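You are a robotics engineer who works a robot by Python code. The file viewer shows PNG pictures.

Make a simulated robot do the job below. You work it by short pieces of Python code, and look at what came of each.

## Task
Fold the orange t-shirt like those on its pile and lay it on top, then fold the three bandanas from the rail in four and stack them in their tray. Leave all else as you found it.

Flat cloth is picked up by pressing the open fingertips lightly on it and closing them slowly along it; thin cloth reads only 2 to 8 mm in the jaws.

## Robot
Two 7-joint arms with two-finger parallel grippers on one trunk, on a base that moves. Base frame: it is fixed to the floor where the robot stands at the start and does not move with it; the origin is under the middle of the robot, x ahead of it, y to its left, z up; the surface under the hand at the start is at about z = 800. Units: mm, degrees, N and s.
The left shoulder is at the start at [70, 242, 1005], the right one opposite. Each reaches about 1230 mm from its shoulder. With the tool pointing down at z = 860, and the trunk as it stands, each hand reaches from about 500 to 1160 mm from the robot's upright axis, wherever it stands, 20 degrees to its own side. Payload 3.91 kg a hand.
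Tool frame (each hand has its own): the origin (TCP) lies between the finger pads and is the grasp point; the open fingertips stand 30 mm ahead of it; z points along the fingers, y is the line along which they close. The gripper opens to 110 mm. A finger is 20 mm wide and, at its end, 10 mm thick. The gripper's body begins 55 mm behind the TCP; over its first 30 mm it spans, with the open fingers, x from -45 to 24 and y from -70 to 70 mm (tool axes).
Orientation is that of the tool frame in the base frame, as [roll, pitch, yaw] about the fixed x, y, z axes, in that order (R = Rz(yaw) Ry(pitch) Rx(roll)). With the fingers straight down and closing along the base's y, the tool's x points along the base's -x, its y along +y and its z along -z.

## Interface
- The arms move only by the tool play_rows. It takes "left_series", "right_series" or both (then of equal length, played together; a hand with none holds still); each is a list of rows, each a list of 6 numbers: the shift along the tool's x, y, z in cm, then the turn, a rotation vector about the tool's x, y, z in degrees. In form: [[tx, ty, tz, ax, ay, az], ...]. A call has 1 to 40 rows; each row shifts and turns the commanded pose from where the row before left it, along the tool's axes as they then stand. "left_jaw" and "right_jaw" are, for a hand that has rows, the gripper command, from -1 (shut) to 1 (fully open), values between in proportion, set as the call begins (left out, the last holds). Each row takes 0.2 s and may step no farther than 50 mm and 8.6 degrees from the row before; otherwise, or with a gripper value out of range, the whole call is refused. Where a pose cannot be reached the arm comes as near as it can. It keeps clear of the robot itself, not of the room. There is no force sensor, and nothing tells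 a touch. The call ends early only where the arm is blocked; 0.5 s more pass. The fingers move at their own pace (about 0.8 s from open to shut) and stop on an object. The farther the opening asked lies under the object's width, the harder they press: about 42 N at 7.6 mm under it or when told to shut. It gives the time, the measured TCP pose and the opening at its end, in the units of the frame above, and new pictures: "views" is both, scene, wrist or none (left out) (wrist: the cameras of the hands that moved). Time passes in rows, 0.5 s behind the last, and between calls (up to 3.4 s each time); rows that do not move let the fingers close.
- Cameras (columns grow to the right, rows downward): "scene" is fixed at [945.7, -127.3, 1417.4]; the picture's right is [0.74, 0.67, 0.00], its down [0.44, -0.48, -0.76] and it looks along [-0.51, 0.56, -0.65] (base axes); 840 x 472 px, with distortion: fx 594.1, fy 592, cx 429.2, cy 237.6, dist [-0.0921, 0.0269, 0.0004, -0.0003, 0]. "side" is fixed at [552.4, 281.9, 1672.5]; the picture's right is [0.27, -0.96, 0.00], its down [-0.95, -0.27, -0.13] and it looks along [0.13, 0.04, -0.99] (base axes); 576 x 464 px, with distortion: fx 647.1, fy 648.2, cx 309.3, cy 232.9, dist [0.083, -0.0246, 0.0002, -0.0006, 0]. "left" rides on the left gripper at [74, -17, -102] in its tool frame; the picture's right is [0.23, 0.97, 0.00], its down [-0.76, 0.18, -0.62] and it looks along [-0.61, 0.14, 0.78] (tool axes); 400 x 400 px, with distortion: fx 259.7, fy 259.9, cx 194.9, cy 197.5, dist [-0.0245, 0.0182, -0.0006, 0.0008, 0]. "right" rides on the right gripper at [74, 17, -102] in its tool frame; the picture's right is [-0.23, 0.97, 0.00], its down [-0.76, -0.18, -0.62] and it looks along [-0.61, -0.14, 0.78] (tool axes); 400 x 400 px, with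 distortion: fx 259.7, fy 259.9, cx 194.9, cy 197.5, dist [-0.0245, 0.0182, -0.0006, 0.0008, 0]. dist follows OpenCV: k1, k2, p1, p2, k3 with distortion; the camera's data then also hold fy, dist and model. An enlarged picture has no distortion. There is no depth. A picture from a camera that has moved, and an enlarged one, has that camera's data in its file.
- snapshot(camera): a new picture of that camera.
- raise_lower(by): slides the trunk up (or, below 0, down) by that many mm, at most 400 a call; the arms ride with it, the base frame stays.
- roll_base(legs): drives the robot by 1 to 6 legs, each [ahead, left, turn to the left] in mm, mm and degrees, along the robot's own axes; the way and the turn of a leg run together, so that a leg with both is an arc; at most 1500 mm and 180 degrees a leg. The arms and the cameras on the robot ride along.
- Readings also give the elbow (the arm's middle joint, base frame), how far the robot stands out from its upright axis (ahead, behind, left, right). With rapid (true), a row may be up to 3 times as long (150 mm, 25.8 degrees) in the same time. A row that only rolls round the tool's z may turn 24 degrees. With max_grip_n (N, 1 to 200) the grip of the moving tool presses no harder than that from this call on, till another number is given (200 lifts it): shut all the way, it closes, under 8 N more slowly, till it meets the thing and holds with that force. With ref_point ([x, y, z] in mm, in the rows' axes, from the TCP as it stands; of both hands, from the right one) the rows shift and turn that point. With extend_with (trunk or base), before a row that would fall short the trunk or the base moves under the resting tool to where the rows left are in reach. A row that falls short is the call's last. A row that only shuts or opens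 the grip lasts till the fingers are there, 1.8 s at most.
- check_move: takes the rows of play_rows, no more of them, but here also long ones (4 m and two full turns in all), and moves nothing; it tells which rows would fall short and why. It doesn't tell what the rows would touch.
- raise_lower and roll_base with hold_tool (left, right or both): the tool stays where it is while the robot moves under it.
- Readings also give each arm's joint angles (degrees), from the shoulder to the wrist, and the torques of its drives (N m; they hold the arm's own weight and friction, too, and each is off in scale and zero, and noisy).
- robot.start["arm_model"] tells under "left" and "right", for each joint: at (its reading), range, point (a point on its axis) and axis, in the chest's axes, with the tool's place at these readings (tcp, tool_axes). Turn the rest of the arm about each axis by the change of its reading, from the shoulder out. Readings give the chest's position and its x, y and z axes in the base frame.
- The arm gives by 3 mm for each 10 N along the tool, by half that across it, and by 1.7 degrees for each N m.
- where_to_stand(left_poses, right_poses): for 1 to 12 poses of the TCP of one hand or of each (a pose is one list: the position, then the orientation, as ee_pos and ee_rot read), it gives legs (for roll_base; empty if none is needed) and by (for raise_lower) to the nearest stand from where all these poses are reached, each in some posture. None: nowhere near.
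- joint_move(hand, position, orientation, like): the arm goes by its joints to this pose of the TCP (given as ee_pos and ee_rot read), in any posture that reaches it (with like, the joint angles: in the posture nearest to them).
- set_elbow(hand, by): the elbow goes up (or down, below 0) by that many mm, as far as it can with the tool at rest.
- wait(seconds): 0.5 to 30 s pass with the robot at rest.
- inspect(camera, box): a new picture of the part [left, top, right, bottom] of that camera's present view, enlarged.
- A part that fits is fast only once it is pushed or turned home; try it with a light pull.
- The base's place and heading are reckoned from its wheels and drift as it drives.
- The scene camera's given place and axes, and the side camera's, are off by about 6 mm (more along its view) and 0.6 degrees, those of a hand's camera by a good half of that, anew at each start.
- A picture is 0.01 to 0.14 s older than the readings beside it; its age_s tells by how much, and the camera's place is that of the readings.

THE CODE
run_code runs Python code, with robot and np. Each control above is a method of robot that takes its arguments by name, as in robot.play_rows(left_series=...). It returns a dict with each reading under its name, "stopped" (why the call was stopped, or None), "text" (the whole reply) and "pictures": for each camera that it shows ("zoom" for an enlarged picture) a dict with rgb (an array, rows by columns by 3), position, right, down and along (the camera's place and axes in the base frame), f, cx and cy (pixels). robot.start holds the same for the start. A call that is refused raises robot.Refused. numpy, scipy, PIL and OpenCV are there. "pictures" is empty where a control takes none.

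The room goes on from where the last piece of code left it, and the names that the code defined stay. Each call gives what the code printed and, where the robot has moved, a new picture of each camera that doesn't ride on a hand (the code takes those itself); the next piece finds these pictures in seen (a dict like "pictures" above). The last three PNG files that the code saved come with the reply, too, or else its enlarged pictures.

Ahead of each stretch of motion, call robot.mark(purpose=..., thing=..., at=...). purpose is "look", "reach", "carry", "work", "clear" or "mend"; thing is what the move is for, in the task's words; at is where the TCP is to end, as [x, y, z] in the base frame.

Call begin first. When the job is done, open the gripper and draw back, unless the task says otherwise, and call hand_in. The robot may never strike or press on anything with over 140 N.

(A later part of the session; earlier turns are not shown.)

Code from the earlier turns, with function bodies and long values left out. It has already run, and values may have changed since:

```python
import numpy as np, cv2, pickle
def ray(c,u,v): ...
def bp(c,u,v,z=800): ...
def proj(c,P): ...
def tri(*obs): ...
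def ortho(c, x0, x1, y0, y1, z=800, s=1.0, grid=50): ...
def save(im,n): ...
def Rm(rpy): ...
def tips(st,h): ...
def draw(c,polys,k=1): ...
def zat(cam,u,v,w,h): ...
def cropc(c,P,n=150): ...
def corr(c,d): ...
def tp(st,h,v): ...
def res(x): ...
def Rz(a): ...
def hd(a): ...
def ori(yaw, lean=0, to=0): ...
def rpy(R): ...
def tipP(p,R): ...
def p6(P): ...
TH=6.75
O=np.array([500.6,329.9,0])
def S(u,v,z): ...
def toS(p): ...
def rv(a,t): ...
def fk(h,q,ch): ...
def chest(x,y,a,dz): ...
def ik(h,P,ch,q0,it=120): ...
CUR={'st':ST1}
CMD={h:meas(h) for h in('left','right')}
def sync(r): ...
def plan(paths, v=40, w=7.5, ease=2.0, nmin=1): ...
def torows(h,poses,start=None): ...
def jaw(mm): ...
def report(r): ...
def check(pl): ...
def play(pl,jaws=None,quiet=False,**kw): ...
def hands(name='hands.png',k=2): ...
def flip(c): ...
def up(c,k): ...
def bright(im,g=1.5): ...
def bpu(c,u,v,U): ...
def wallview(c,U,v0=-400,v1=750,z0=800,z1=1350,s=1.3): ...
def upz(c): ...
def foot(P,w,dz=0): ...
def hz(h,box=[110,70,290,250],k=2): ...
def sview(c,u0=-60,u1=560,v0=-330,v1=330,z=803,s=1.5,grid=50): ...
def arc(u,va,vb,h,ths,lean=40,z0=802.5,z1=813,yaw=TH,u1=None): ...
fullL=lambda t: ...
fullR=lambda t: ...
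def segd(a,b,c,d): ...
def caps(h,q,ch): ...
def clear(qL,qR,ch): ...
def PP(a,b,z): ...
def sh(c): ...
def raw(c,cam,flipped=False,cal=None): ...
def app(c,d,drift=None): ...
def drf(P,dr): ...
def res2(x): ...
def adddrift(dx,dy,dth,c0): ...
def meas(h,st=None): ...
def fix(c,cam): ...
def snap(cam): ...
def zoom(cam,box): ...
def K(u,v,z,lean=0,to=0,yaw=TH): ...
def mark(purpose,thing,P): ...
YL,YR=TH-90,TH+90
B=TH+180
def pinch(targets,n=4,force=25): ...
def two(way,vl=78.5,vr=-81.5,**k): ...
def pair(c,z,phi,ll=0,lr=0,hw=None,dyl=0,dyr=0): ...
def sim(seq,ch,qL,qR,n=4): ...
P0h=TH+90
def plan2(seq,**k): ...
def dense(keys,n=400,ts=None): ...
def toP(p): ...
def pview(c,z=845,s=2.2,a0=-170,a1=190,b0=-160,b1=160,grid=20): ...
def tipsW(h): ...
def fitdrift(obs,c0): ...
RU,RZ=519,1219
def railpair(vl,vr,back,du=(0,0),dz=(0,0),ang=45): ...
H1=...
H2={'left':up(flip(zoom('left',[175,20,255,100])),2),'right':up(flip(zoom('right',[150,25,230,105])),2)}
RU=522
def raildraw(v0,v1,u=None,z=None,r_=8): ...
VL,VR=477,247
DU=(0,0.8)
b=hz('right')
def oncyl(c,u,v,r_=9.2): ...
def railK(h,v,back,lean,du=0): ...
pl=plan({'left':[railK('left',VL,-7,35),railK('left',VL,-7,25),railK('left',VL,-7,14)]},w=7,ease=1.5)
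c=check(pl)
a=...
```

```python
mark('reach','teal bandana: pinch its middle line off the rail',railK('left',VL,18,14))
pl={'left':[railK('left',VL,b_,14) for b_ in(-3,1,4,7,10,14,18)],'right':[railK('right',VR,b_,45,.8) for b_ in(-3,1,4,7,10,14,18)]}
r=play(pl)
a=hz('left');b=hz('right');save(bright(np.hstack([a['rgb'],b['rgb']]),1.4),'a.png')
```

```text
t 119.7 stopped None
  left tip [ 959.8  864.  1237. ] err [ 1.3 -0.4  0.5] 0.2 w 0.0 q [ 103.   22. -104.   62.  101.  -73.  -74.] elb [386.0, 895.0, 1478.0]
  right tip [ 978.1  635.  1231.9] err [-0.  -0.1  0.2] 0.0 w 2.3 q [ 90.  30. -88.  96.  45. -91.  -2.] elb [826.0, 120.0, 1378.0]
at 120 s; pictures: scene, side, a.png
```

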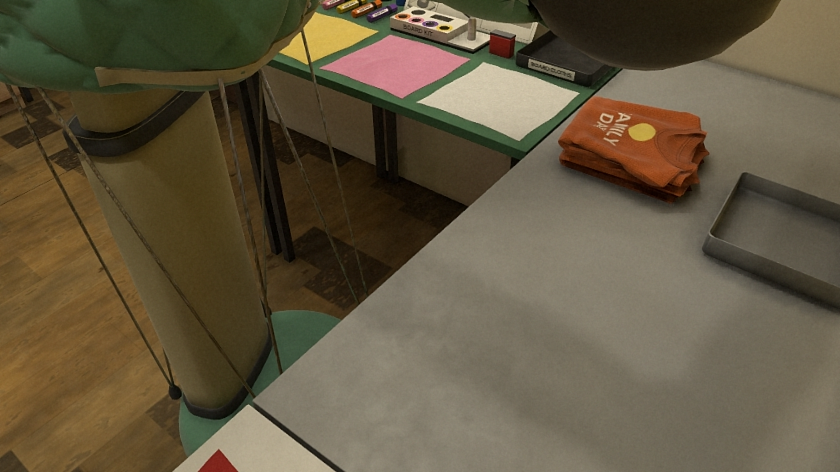

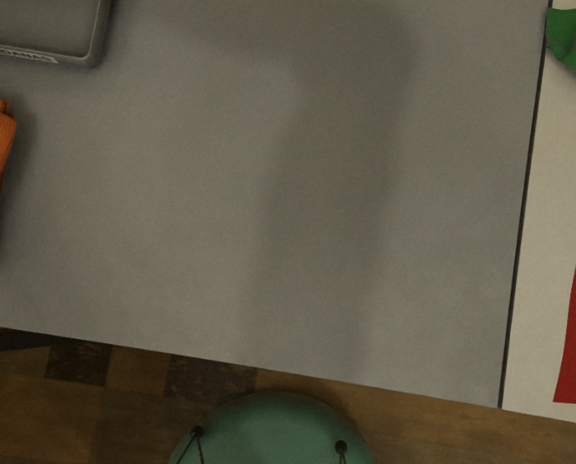

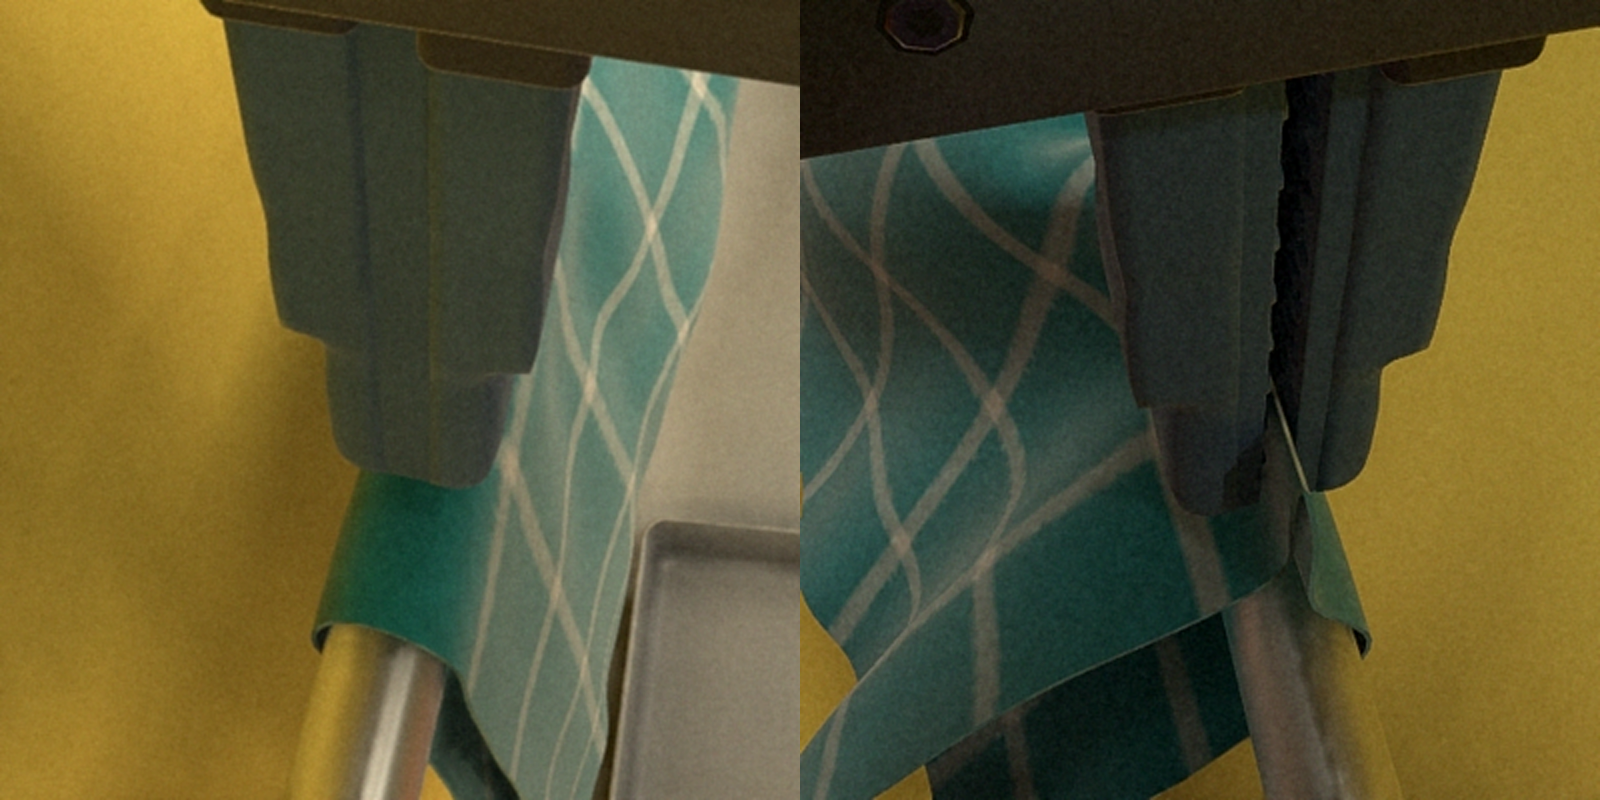

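```python
def bpv(c,u,v,Vv):
    o,r=ray(c,u,v);n=hd(TH+90);return toS(o+r*((Vv-(o-O)@n)/(r@n)))
a=hz('left',[150,20,290,160]);save(bright(a['rgb'],1.4),'a.png')
a0=H1['left']
print('before: stripe3',bpv(a0,490,600,500),'stripe2',bpv(a0,583,645,502),'corner',bpv(a0,714,741,506))
```

```text
before: stripe3 [ 522.2  500.  1180.6] stripe2 [ 513.3  502.  1153.1] corner [ 520.9  506.  1071.9]
at 120 s; pictures: a.png
```

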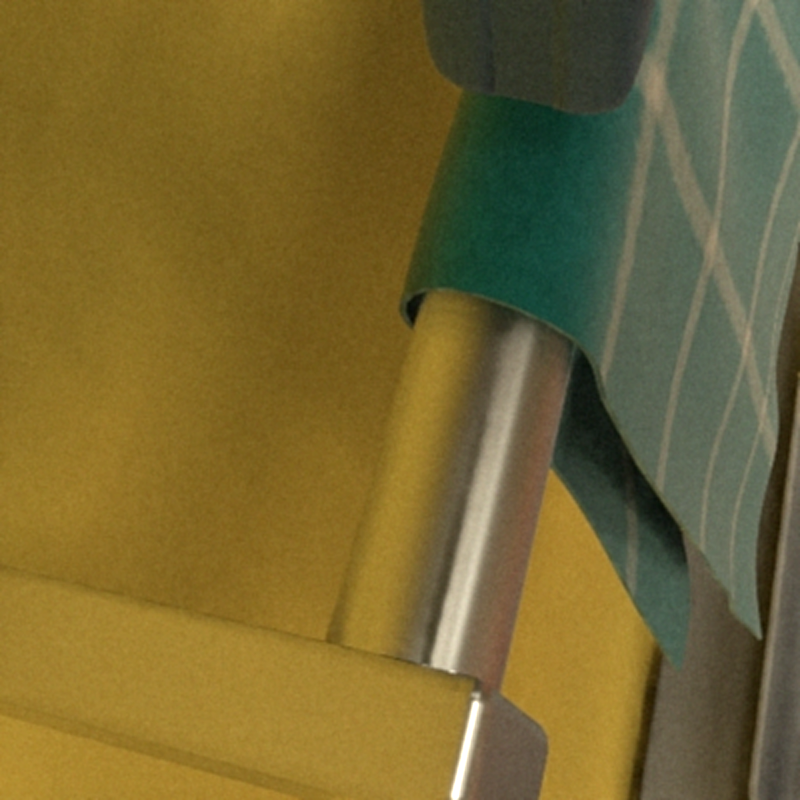

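```python
for p_ in[(605,370),(660,490),(702,550),(733,595),(760,638),(682,668)]:
    print(p_,toS(bpu(a,*p_,513)),bpv(a,*p_,500),bpv(a,*p_,503))
print(toS(bpu(a,655,85,513)))
```

```text
(605, 370) [ 513.   501.1 1211. ] [ 513.9  500.  1207.6] [ 511.4  503.  1216.8]
(660, 490) [ 513.   502.9 1177.9] [ 515.6  500.  1166.4] [ 512.9  503.  1178.1]
(702, 550) [ 513.   501.7 1147.9] [ 514.5  500.  1140.4] [ 511.9  503.  1153.7]
(733, 595) [ 513.   500.6 1120.1] [ 513.5  500.  1117.1] [ 511.   503.  1131.8]
(760, 638) [ 513.   499.9 1090.2] [ 512.9  500.  1090.5] [ 510.4  503.  1106.9]
(682, 668) [ 513.   515.9 1150. ] [ 532.6  500.  1050.1] [ 528.9  503.  1069. ]
[ 513.   469.7 1213. ]
at 120 s; pictures: none, as the robot has not moved
```

```python
def railK(h,v,back,lean,du=0,off=0):
    s_,c_=np.sin(np.radians(lean)),np.cos(np.radians(lean))
    return K(RU+du-s_*back+c_*off,v,RZ+c_*back+s_*off,lean,B,YL if h=='left' else YR)
mark('mend','teal bandana: bring its middle back onto the rail',railK('left',VL,-7,55))
pl=plan({'left':[railK('left',VL,8,22),railK('left',VL,-22,25)]},v=14,ease=1.5);pl['left']=[CMD['left']]+pl['left']
pl['left']+=[railK('left',VL,-22,25,off=o_) for o_ in(5,9.5,9.5)]+[railK('left',VL,b_,25,off=9.5) for b_ in(-18,-14,-10,-7,-7)]+[railK('left',VL,-7,25,off=o_) for o_ in(5,0)]
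c=check(pl)
if 'every row' in c['text']:
    r=play(pl,{'left':36})
    a=hz('left');save(bright(a['rgb'],1.4),'a.png')
```

```text
16 rows: every row is in reach
t 124.3 stopped None
  left tip [ 966.7  864.3 1212.9] err [ 0.9 -1.   0.3] 0.1 w 35.9 q [ 101.   26. -105.   70.   93.  -61.  -68.] elb [358.0, 921.0, 1463.0]
  right tip [ 978.1  635.2 1231.8] err [-0.   0.1  0.1] 0.0 w 2.3 q [ 90.  30. -88.  96.  45. -91.  -2.] elb [826.0, 120.0, 1378.0]
at 124 s; pictures: scene, side, a.png
```

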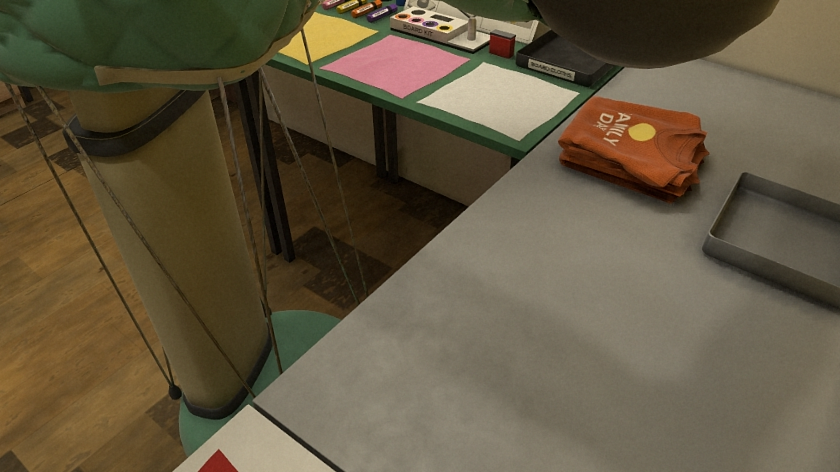

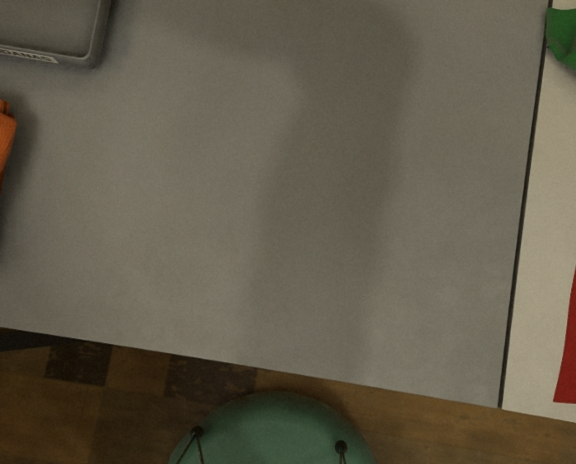

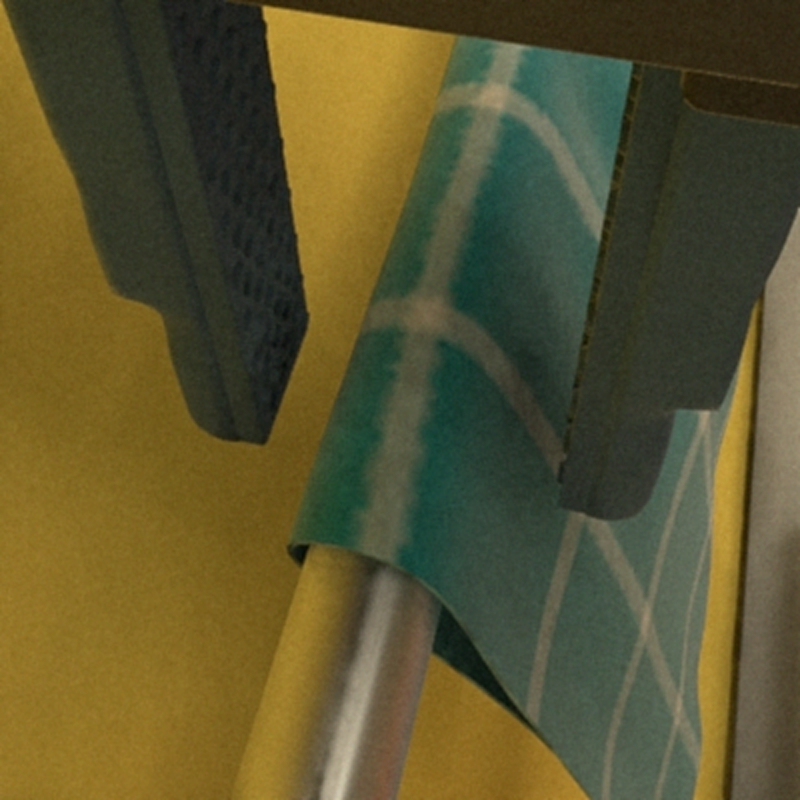

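```python
print(oncyl(a,382,550),oncyl(a,420,330),oncyl(a,490,100))
r=play(plan({'left':[railK('left',VL,-9,35),railK('left',VL,-9,45)]},w=7,ease=1),quiet=True)
r=play({'left':[CMD['left']]},{'left':0},max_grip_n=10)
r=play({'left':[railK('left',VL,b_,45) for b_ in(-5,-1,2,3.5,4.5,5.5)]})
a=hz('left');save(bright(a['rgb'],1.4),'a.png')
```

```text
v 501.7 angle from front 59  v 474.2 angle from front 73  v 434.8 angle from front 68 
t 128.1 stopped None
  left tip [ 969.1  864.7 1214. ] err [-0.2 -1.   1.3] 0.2 w 17.9 q [ 101.   32. -107.   82.   74.  -41.  -52.] elb [310.0, 954.0, 1453.0]
  right tip [ 977.8  635.4 1231.9] err [-0.3  0.3  0.2] 0.1 w 2.3 q [ 90.  30. -88.  96.  45. -91.  -2.] elb [826.0, 120.0, 1378.0]
t 130.1 stopped None
  left tip [ 957.8  863.2 1226.8] err [-1.4 -1.4  3.8] 0.4 w 2.0 q [ 102.   34. -106.   84.   74.  -42.  -51.] elb [300.0, 959.1, 1458.0]
  right tip [ 977.3  635.3 1232.2] err [-0.8  0.2  0.5] 0.0 w 2.3 q [ 90.  30. -88.  95.  45. -90.  -2.] elb [826.1, 120.0, 1377.0]
at 130 s; pictures: scene, side, a.png
```

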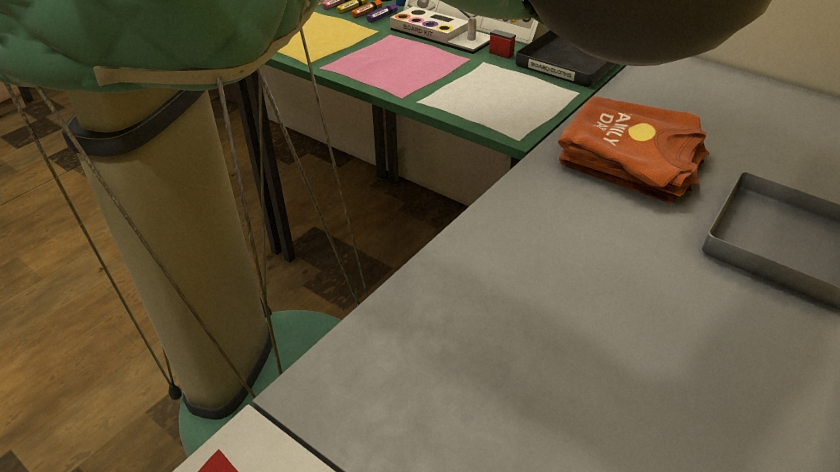

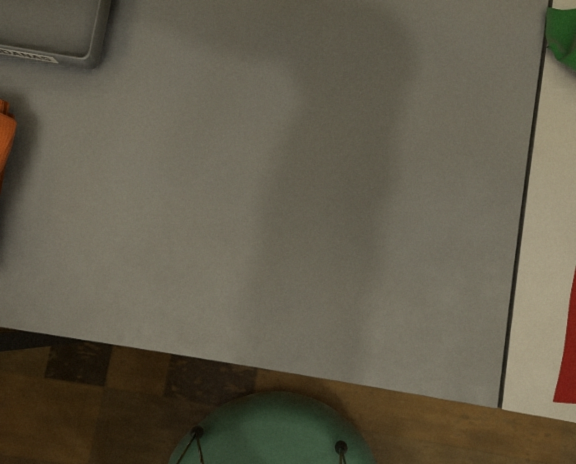

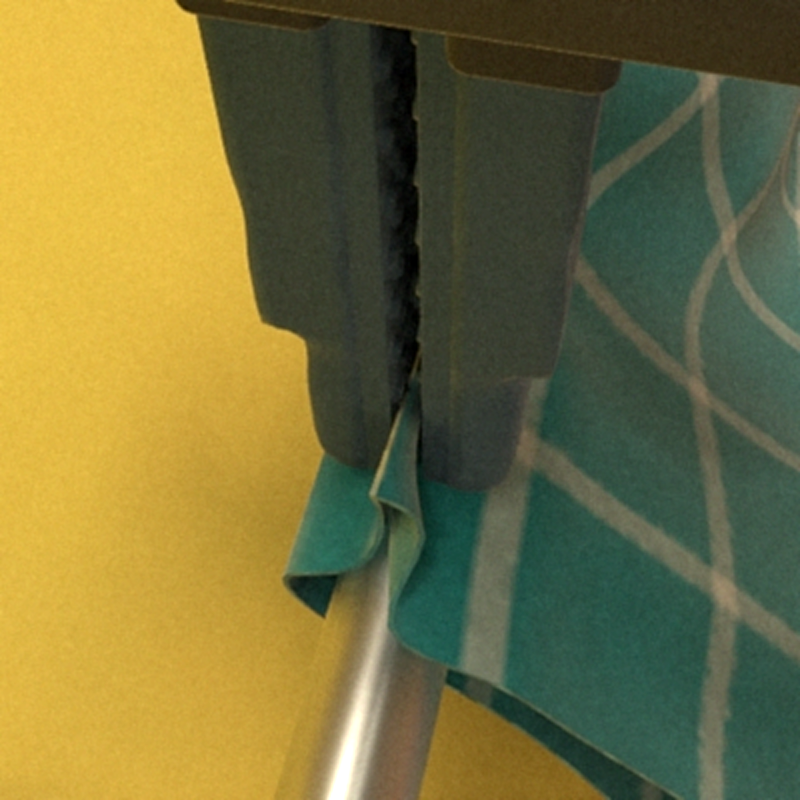

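```python
HB=(VL-VR)/2
vc=(VL+VR)/2
def offrail(vc,hb): return [pair(S(495,vc,0),1250,P0h,-45,-45,hw=hb),pair(S(430,vc,0),1275,P0h,-42,-42,hw=hb),pair(S(345,vc-10,0),1250,P0h+5,-35,-35,hw=hb)]
UC,VC=200,150
seq=offrail(vc,HB)+[pair(S(270,310,0),1120,P0h+45,-25,-25,hw=HB),pair(S(UC+5,262,0),990,P0h+85,-22,-22,hw=HB),pair(S(UC,VC+98,0),945,P0h+90,-22,-22,hw=HB)]
def tablelay(hb): return [pair(S(UC,VC+78,0),920,P0h+90,-25,-25,hw=hb),pair(S(UC,VC+18,0),870,P0h+90,-33,-33,hw=hb),pair(S(UC,VC-28,0),830,P0h+90,-40,-40,hw=hb),pair(S(UC,VC-55,0),813,P0h+90,-40,-40,hw=hb)]
c=check(plan2(seq+tablelay(HB),v=35))
st=CUR['st'];_=sim(seq+tablelay(HB),chest(101,248,30.3,369),st['left_joint angles'],st['right_joint angles'])
if 'every row' in c['text']:
    mark('carry','teal bandana',tablelay(HB)[-1][0])
    r=play(plan2(seq,v=35,ease=3),{'left':0,'right':0},max_grip_n=25)
    hands('b.png')
```

```text
28 rows: every row is in reach
   [ 91.  35. -89.  84.  68. -52. -57.] 0 0 [ 297.  968. 1386.] [ 95.  30. -94.  95.  49. -88.   0.] 0 0 [ 823.  115. 1416.] clear 134
   [ 89.  40. -82.  93.  68. -61. -57.] 0 0 [ 253.  989. 1371.] [102.  29. -99. 102.  58. -90.   7.] 0 0 [ 815.  113. 1473.] clear 134
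   [ 88.  46. -81. 105.  67. -71. -48.] 0 0 [ 201. 1009. 1365.] [ 104.   31. -100.  110.   65.  -87.    8.] 0 0 [ 814.   97. 1484.] clear 134
   [ 89.  45. -95. 121.  61. -89.  10.] 0 0 [ 216. 1004. 1362.] [ 88.  39. -93. 109.  67. -70. -37.] 0 0 [ 824.   29. 1355.] clear 134
   [  88.   31. -110.  124.   68.  -94.   68.] 0 0 [ 331.  947. 1344.] [ 74.  37. -89. 102.  74. -62. -85.] 0 0 [ 811.   38. 1252.] clear 134
   [  86.   27. -113.  122.   67.  -92.   76.] 0 0 [ 359.  926. 1323.] [ 68.  37. -85. 101.  72. -63. -93.] 0 0 [ 797.   34. 1204.] clear 134
   [  85.   22. -116.  120.   66.  -93.   79.] 0 0 [ 390.  900. 1312.] [ 62.  39. -81. 102.  70. -60. -95.] 0 0 [ 783.    4. 1174.] clear 134
   [  83.   10. -121.  113.   67.  -97.   87.] 0 0 [ 465.  815. 1288.] [  54.   46.  -78.  104.   69.  -50. -103.] 0 0 [ 751.  -75. 1142.] clear 131
   [  80.    1. -125.  106.   68. -100.   90.] 0 0 [ 506.  741. 1257.] [  47.   50.  -75.  103.   74.  -39. -112.] 0 0 [ 722. -127. 1126.] clear 127
   [  77.   -1. -124.  103.   68. -101.   91.] 0 0 [ 511.  718. 1235.] [  44.   52.  -74.  103.   75.  -38. -116.] 0 0 [ 712. -147. 1125.] clear 125
t 136.8 stopped None
  left tip [556.3 585.7 945.4] err [ 0.4 -0.5  0.4] 0.2 w 2.0 q [  88.   27. -115.  124.   68.  -91.   78.] elb [358.0, 929.0, 1339.0]
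  right tip [784.6 612.2 944.7] err [ 0.3 -1.  -0.3] 0.1 w 2.3 q [ 74.  37. -93. 102.  74. -59. -90.] elb [811.0, 44.0, 1245.0]
at 137 s; pictures: scene, side, b.png
```

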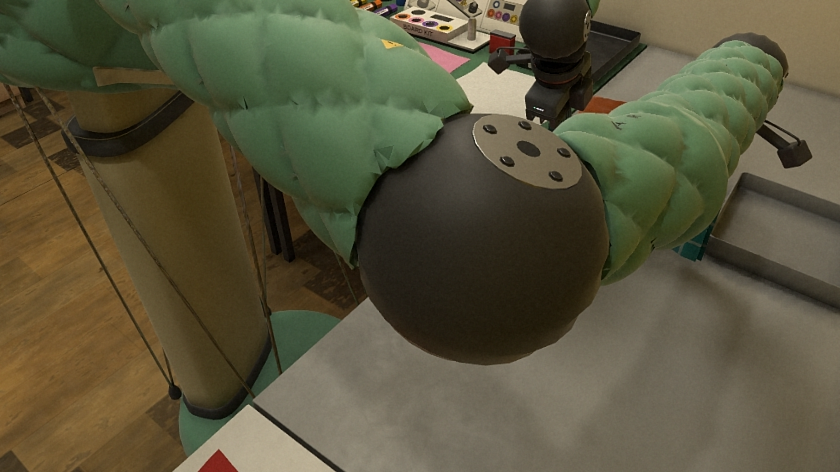

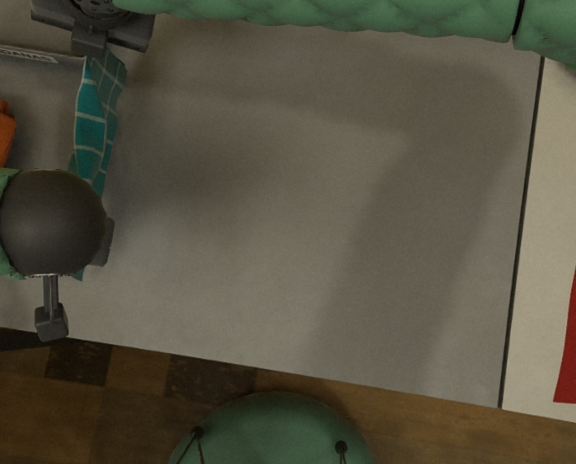

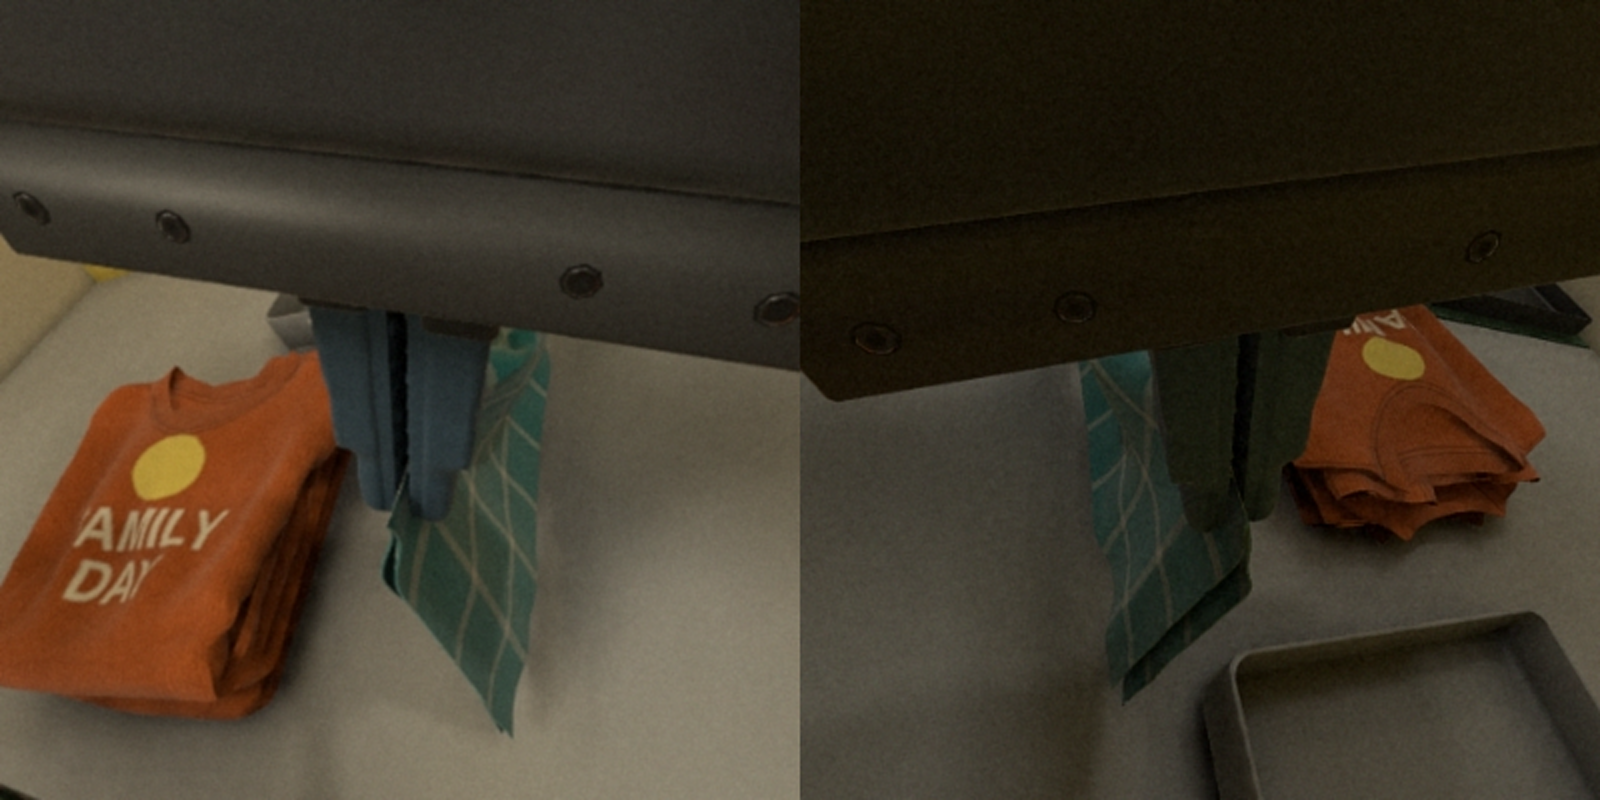

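```python
mark('work','teal bandana: lay it folded in half',tablelay(HB)[-1][0])
r=play(plan2(tablelay(HB),v=25))
hands('b.png')
save(sview(snap('side'),0,420,-60,330,803,2),'a.png')
```

```text
t 139.9 stopped None
  left tip [574.6 433.2 812.9] err [ 0.8 -1.  -0.1] 0.1 w 2.0 q [  76.    1. -122.  105.   66. -104.   91.] elb [498.0, 735.0, 1219.0]
  right tip [803.5 460.4 812.3] err [ 1.3 -0.8 -0.7] 0.1 w 2.3 q [  59.   53.  -93.  104.   77.  -30. -110.] elb [754.0, -126.0, 1187.0]
at 140 s; pictures: scene, side, b.png, a.png
```

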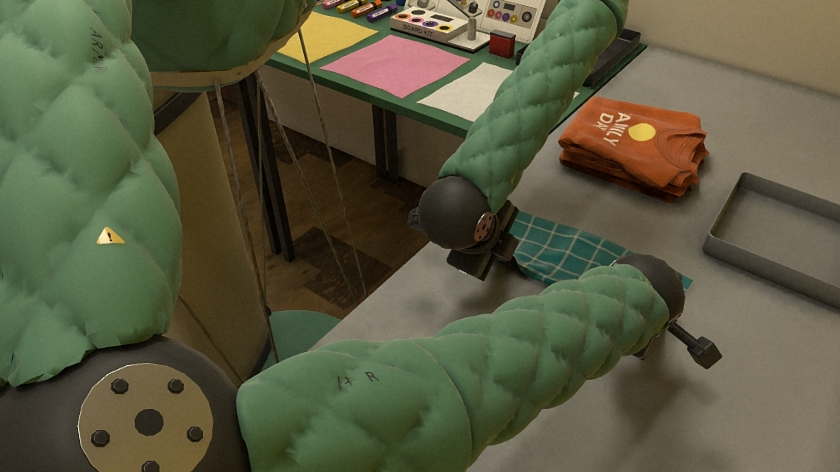

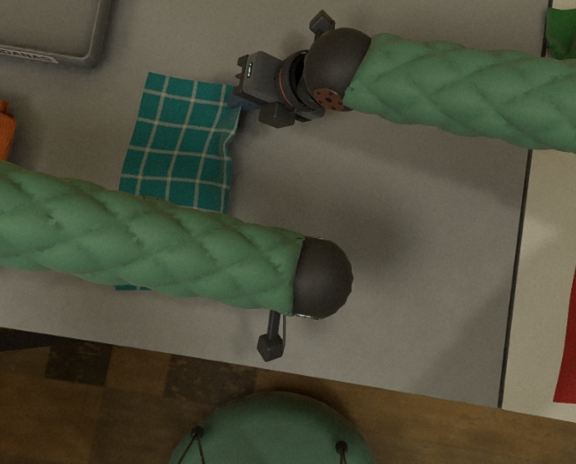

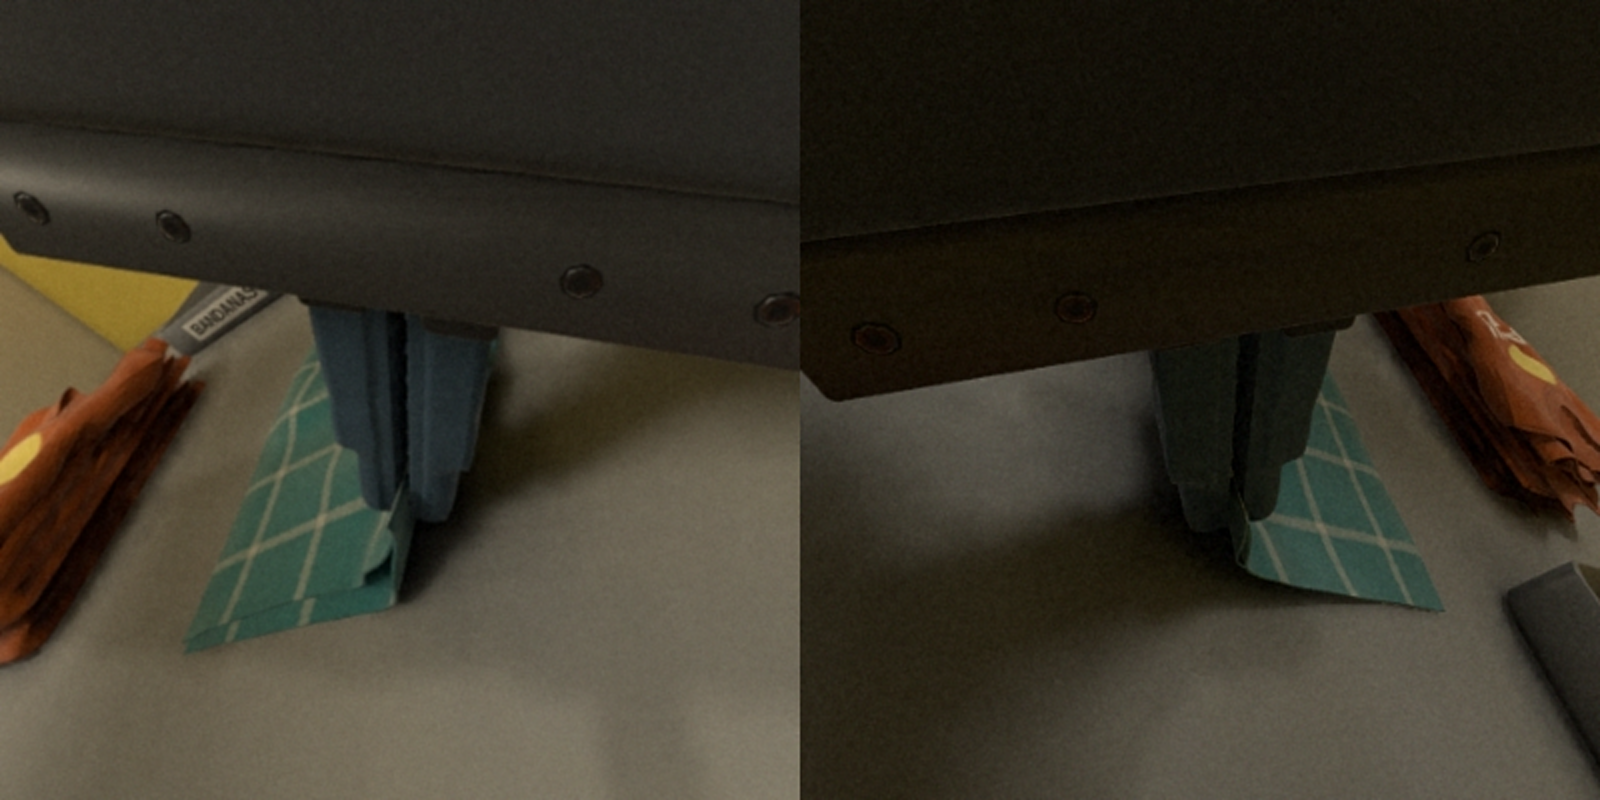

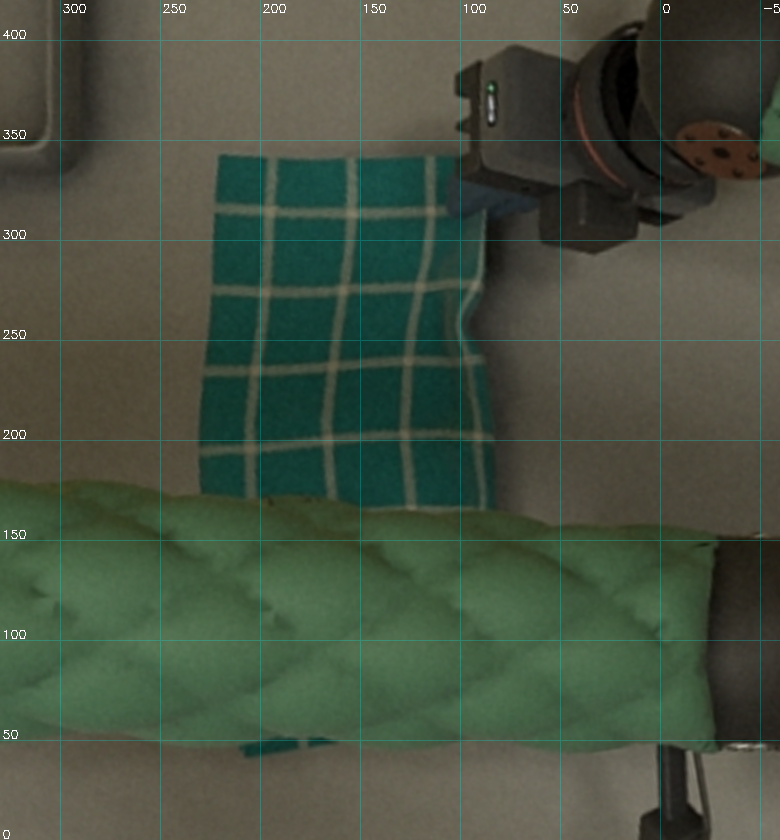

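```python
def tablerelease(hb):
    F=P0h+90
    play(plan2([pair(S(UC,VC-58,0),812,F,-40,-40,hw=hb+3.5)],v=4,ease=.5),quiet=True)
    mark('clear','bandana',pair(S(UC,VC-70,0),880,F,-15,-15,hw=hb)[0])
    return play(plan2([pair(S(UC,VC-56,0),818,F,-40,-40,hw=hb+3.5),pair(S(UC,VC-85,0),822,F,-38,-38,hw=hb+3.5),pair(S(UC,VC-85,0),860,F-10,-22,-22,hw=hb),pair(S(UC,VC-45,0),885,F-45,-8,-8,hw=hb-10),pair(S(UC,VC-5,0),880,F-80,0,0,hw=hb-20)],v=30,w=8.3),{'left':22,'right':22})
r=tablerelease(HB)
hands('b.png')
save(sview(snap('side'),0,420,-60,330,803,2),'a.png')
save(sview(zoom('scene',[470,180,730,370]),0,420,-60,330,803,2),'c.png')
```

```text
t 144.2 stopped None
  left tip [655.7 587.7 880.2] err [ 0.8 -0.7  0.2] 0.2 w 22.2 q [  90.   26. -121.  109.   78.  -61.  -17.] elb [363.0, 926.0, 1355.0]
  right tip [709.8 405.  879.1] err [ 0.3 -1.3 -0.9] 0.2 w 22.2 q [ 62.  48. -89. 118.  64. -82.  -5.] elb [774.0, -77.0, 1192.0]
at 144 s; pictures: scene, side, b.png, a.png, c.png
```

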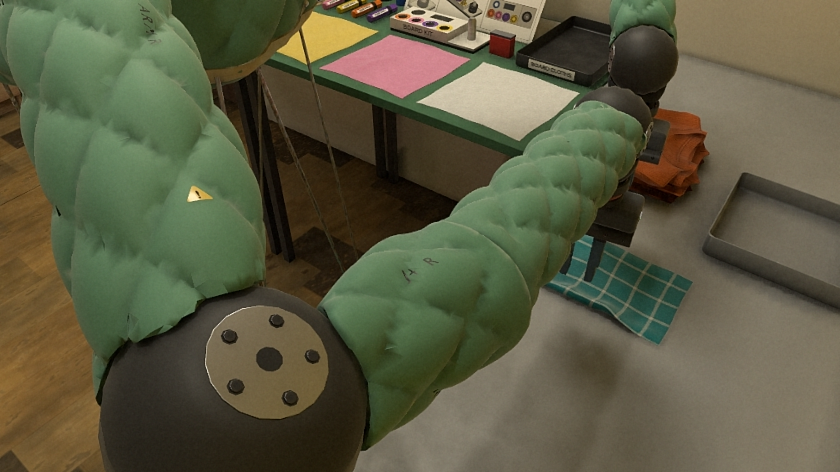

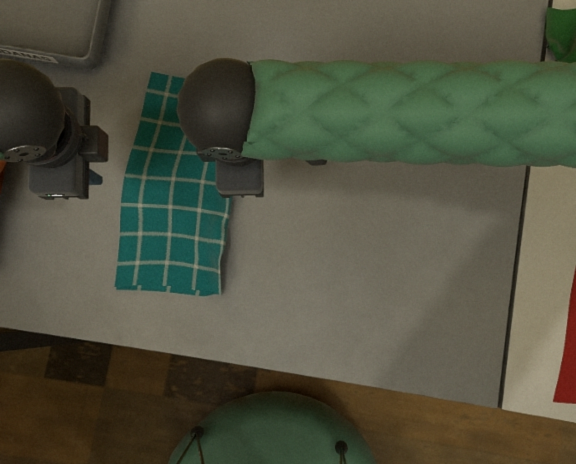

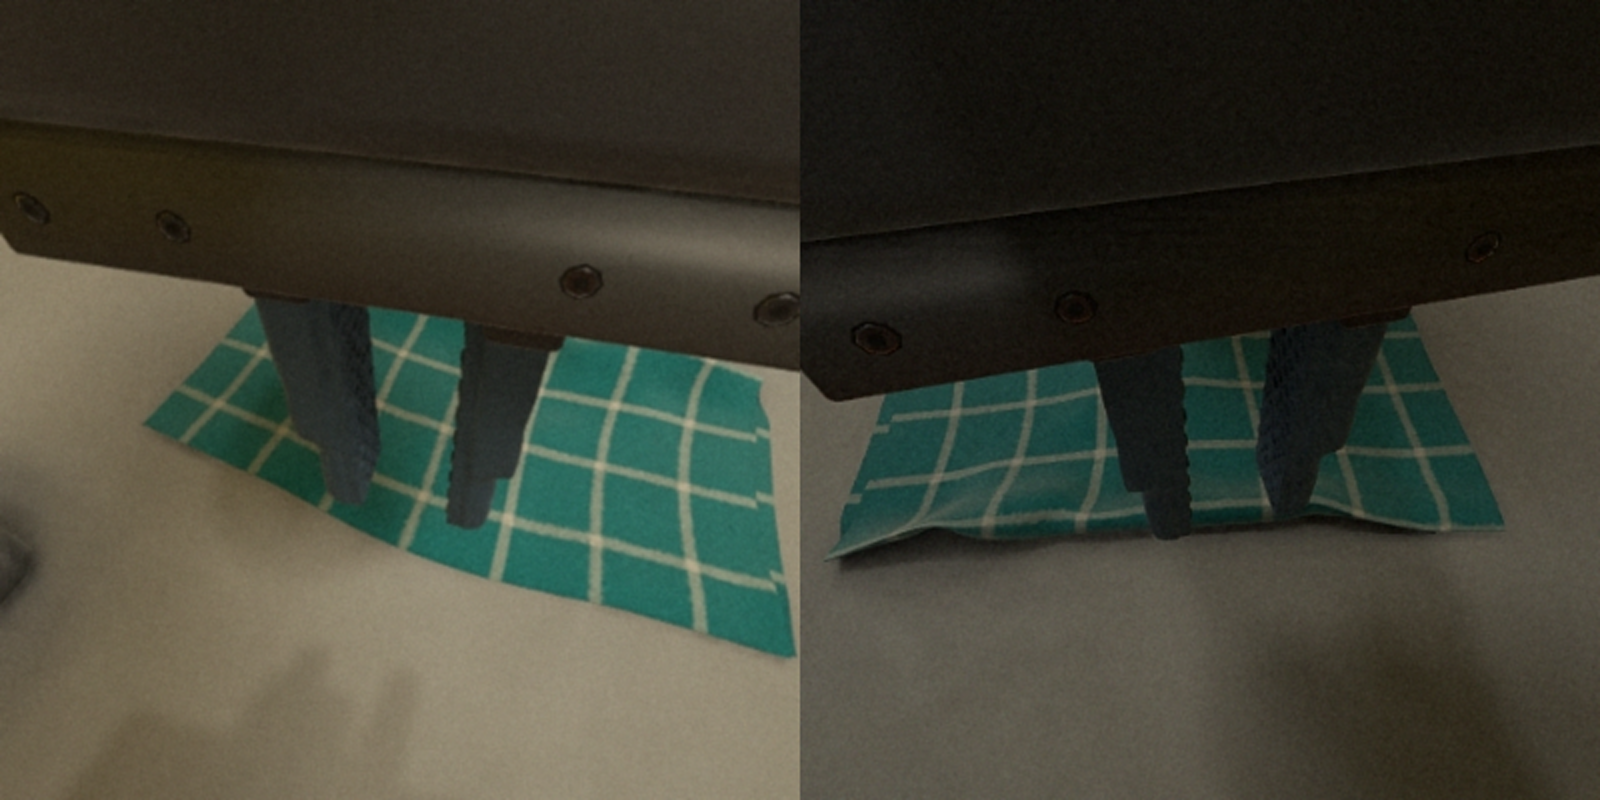

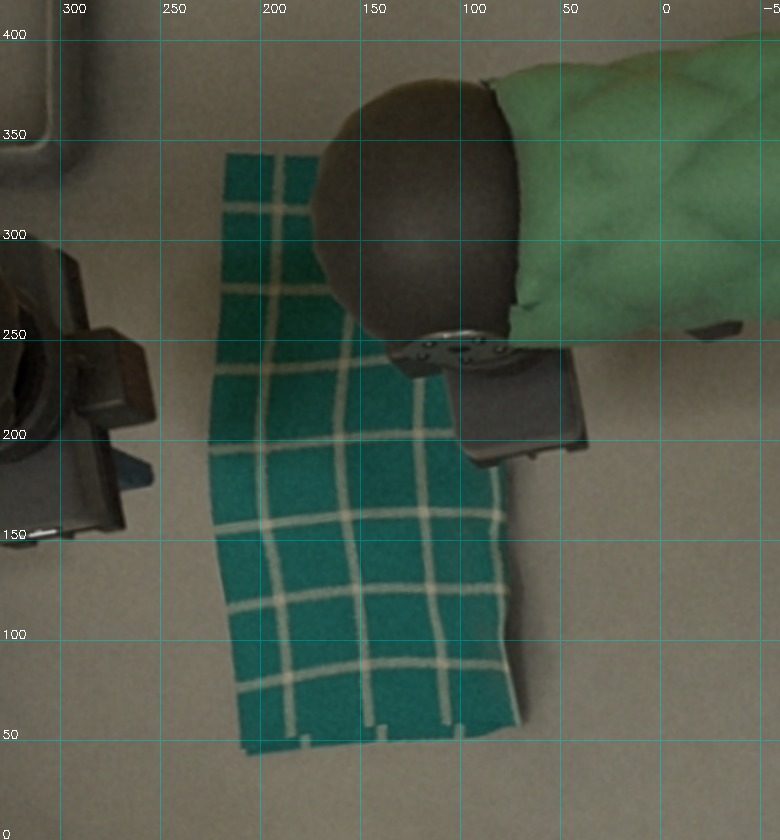

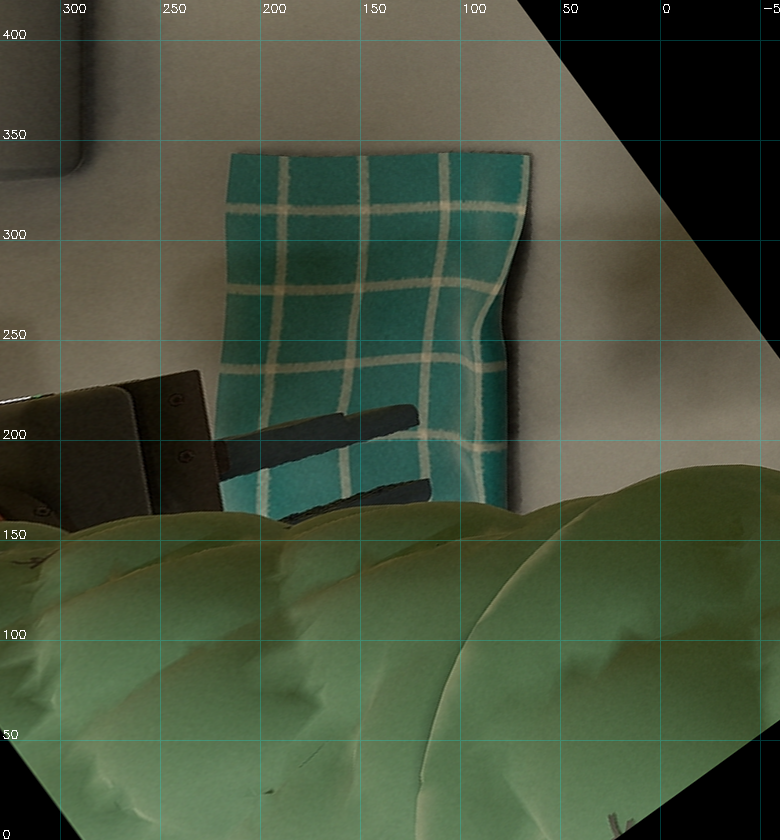

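```python
def midpair(gl,gr,z,tilt=0):
    d=S(*gl,0)-S(*gr,0);ph=np.degrees(np.arctan2(d[1],d[0]))
    return tipP(S(*gl,z),ori(ph-180,tilt,ph)),tipP(S(*gr,z),ori(ph,tilt,ph+180))
TU,TV=442,397.6
def totray(hw,dz=0): return [pair(S(330,275,0),1000,P0h,-15,-15,hw=hw),pair(S(470,380,0),995+dz,P0h,-28,-28,hw=hw),pair(S(532,TV,0),958+dz,P0h,-28,-28,hw=hw)]
def traylay(hw,dz=0): return [pair(S(522,TV,0),932+dz,P0h,-28,-28,hw=hw),pair(S(478,TV,0),893+dz,P0h,-28,-28,hw=hw),pair(S(428,TV,0),846+dz,P0h,-26,-26,hw=hw),pair(S(394,TV,0),817+dz,P0h,-24,-24,hw=hw)]
gl,gr=(194,210),(201,92)
seq=[midpair(gl,gr,826),midpair(gl,gr,801),midpair(gl,gr,960)]+totray(59)+traylay(59)
c=check(plan2(seq,v=45))
st=CUR['st'];_=sim(seq,chest(101,248,30.3,369),st['left_joint angles'],st['right_joint angles'])
```

```text
22 rows: every row is in reach
   [  70.   26. -102.  102.   67.  -74.  -29.] 0 0 [ 339.  907. 1196.] [ 59.  43. -90. 112.  60. -80.   3.] 0 0 [ 767.  -38. 1154.] clear 22
   [ 64.  27. -96. 100.  63. -77. -32.] 0 0 [ 319.  897. 1148.] [ 57.  42. -90. 111.  59. -79.   2.] 0 0 [ 760.  -36. 1139.] clear 22
   [ 76.  29. -96. 109.  74. -83. -28.] 0 0 [ 336.  928. 1253.] [ 71.  45. -91. 120.  71. -84.   6.] 0 0 [ 797.  -40. 1242.] clear 22
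   [ 76.  33. -89.  98.  67. -74. -46.] 0 0 [ 306.  950. 1263.] [ 80.  32. -95. 104.  64. -84.   8.] 0 0 [ 819.   87. 1288.] clear 22
   [ 72.  29. -81.  78.  62. -62. -62.] 0 0 [ 328.  926. 1228.] [ 79.  20. -93.  80.  52. -80.  -1.] 0 0 [ 801.  198. 1270.] clear 22
   [ 69.  21. -77.  62.  62. -59. -71.] 0 0 [ 376.  879. 1201.] [ 74.  16. -88.  67.  49. -76.  -9.] 0 0 [ 782.  234. 1233.] clear 22
   [ 67.  22. -75.  63.  59. -59. -72.] 0 0 [ 367.  876. 1178.] [ 71.  16. -86.  67.  46. -76.  -9.] 0 0 [ 774.  232. 1207.] clear 22
   [ 62.  26. -74.  70.  55. -58. -69.] 0 0 [ 326.  892. 1148.] [ 68.  16. -86.  71.  42. -77.  -5.] 0 0 [ 766.  222. 1176.] clear 22
   [ 58.  29. -73.  75.  53. -59. -67.] 0 0 [ 288.  901. 1121.] [ 64.  16. -86.  74.  40. -78.  -2.] 0 0 [ 753.  216. 1143.] clear 22
   [ 55.  30. -72.  77.  52. -60. -66.] 0 0 [ 264.  905. 1105.] [ 61.  16. -86.  76.  40. -79.  -1.] 0 0 [ 743.  213. 1123.] clear 22
at 144 s; pictures: scene, side
```

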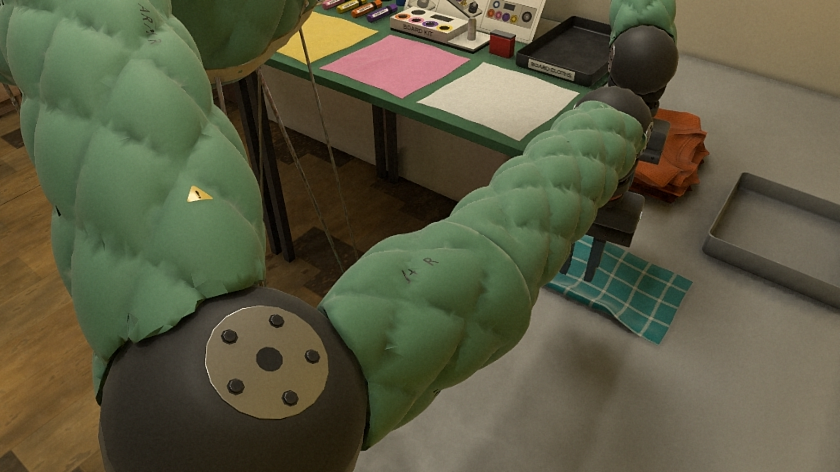

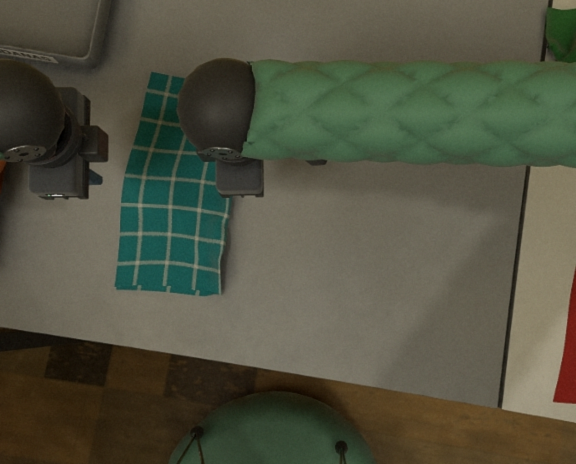

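```python
OPEN=42
P=midpair(gl,gr,802)
mark('reach','teal bandana: its middle line',P[0])
r=play(plan2([midpair(gl,gr,828)],v=30),{'left':OPEN,'right':OPEN})
a=hz('left');b=hz('right')
def cl(P): return [np.array([P[0]+30*P[1][:,2]+s_*10*P[1][:,0] for s_ in(1,-1)])]
save(bright(np.hstack([draw(a,foot(P[0],OPEN)+cl(P[0])),draw(b,foot(P[1],OPEN)+cl(P[1]))]),1.3),'a.png')
```

```text
t 145.7 stopped None
  left tip [669.6 560.5 828.8] err [ 1.1 -1.   0.8] 0.4 w 42.1 q [  86.   22. -122.  104.   76.  -59.  -22.] elb [395.0, 897.0, 1321.0]
  right tip [689.8 443.6 827.5] err [ 0.5 -1.3 -0.5] 0.3 w 42.1 q [ 58.  43. -89. 114.  60. -81.   3.] elb [768.0, -35.0, 1151.0]
at 146 s; pictures: scene, side, a.png
```

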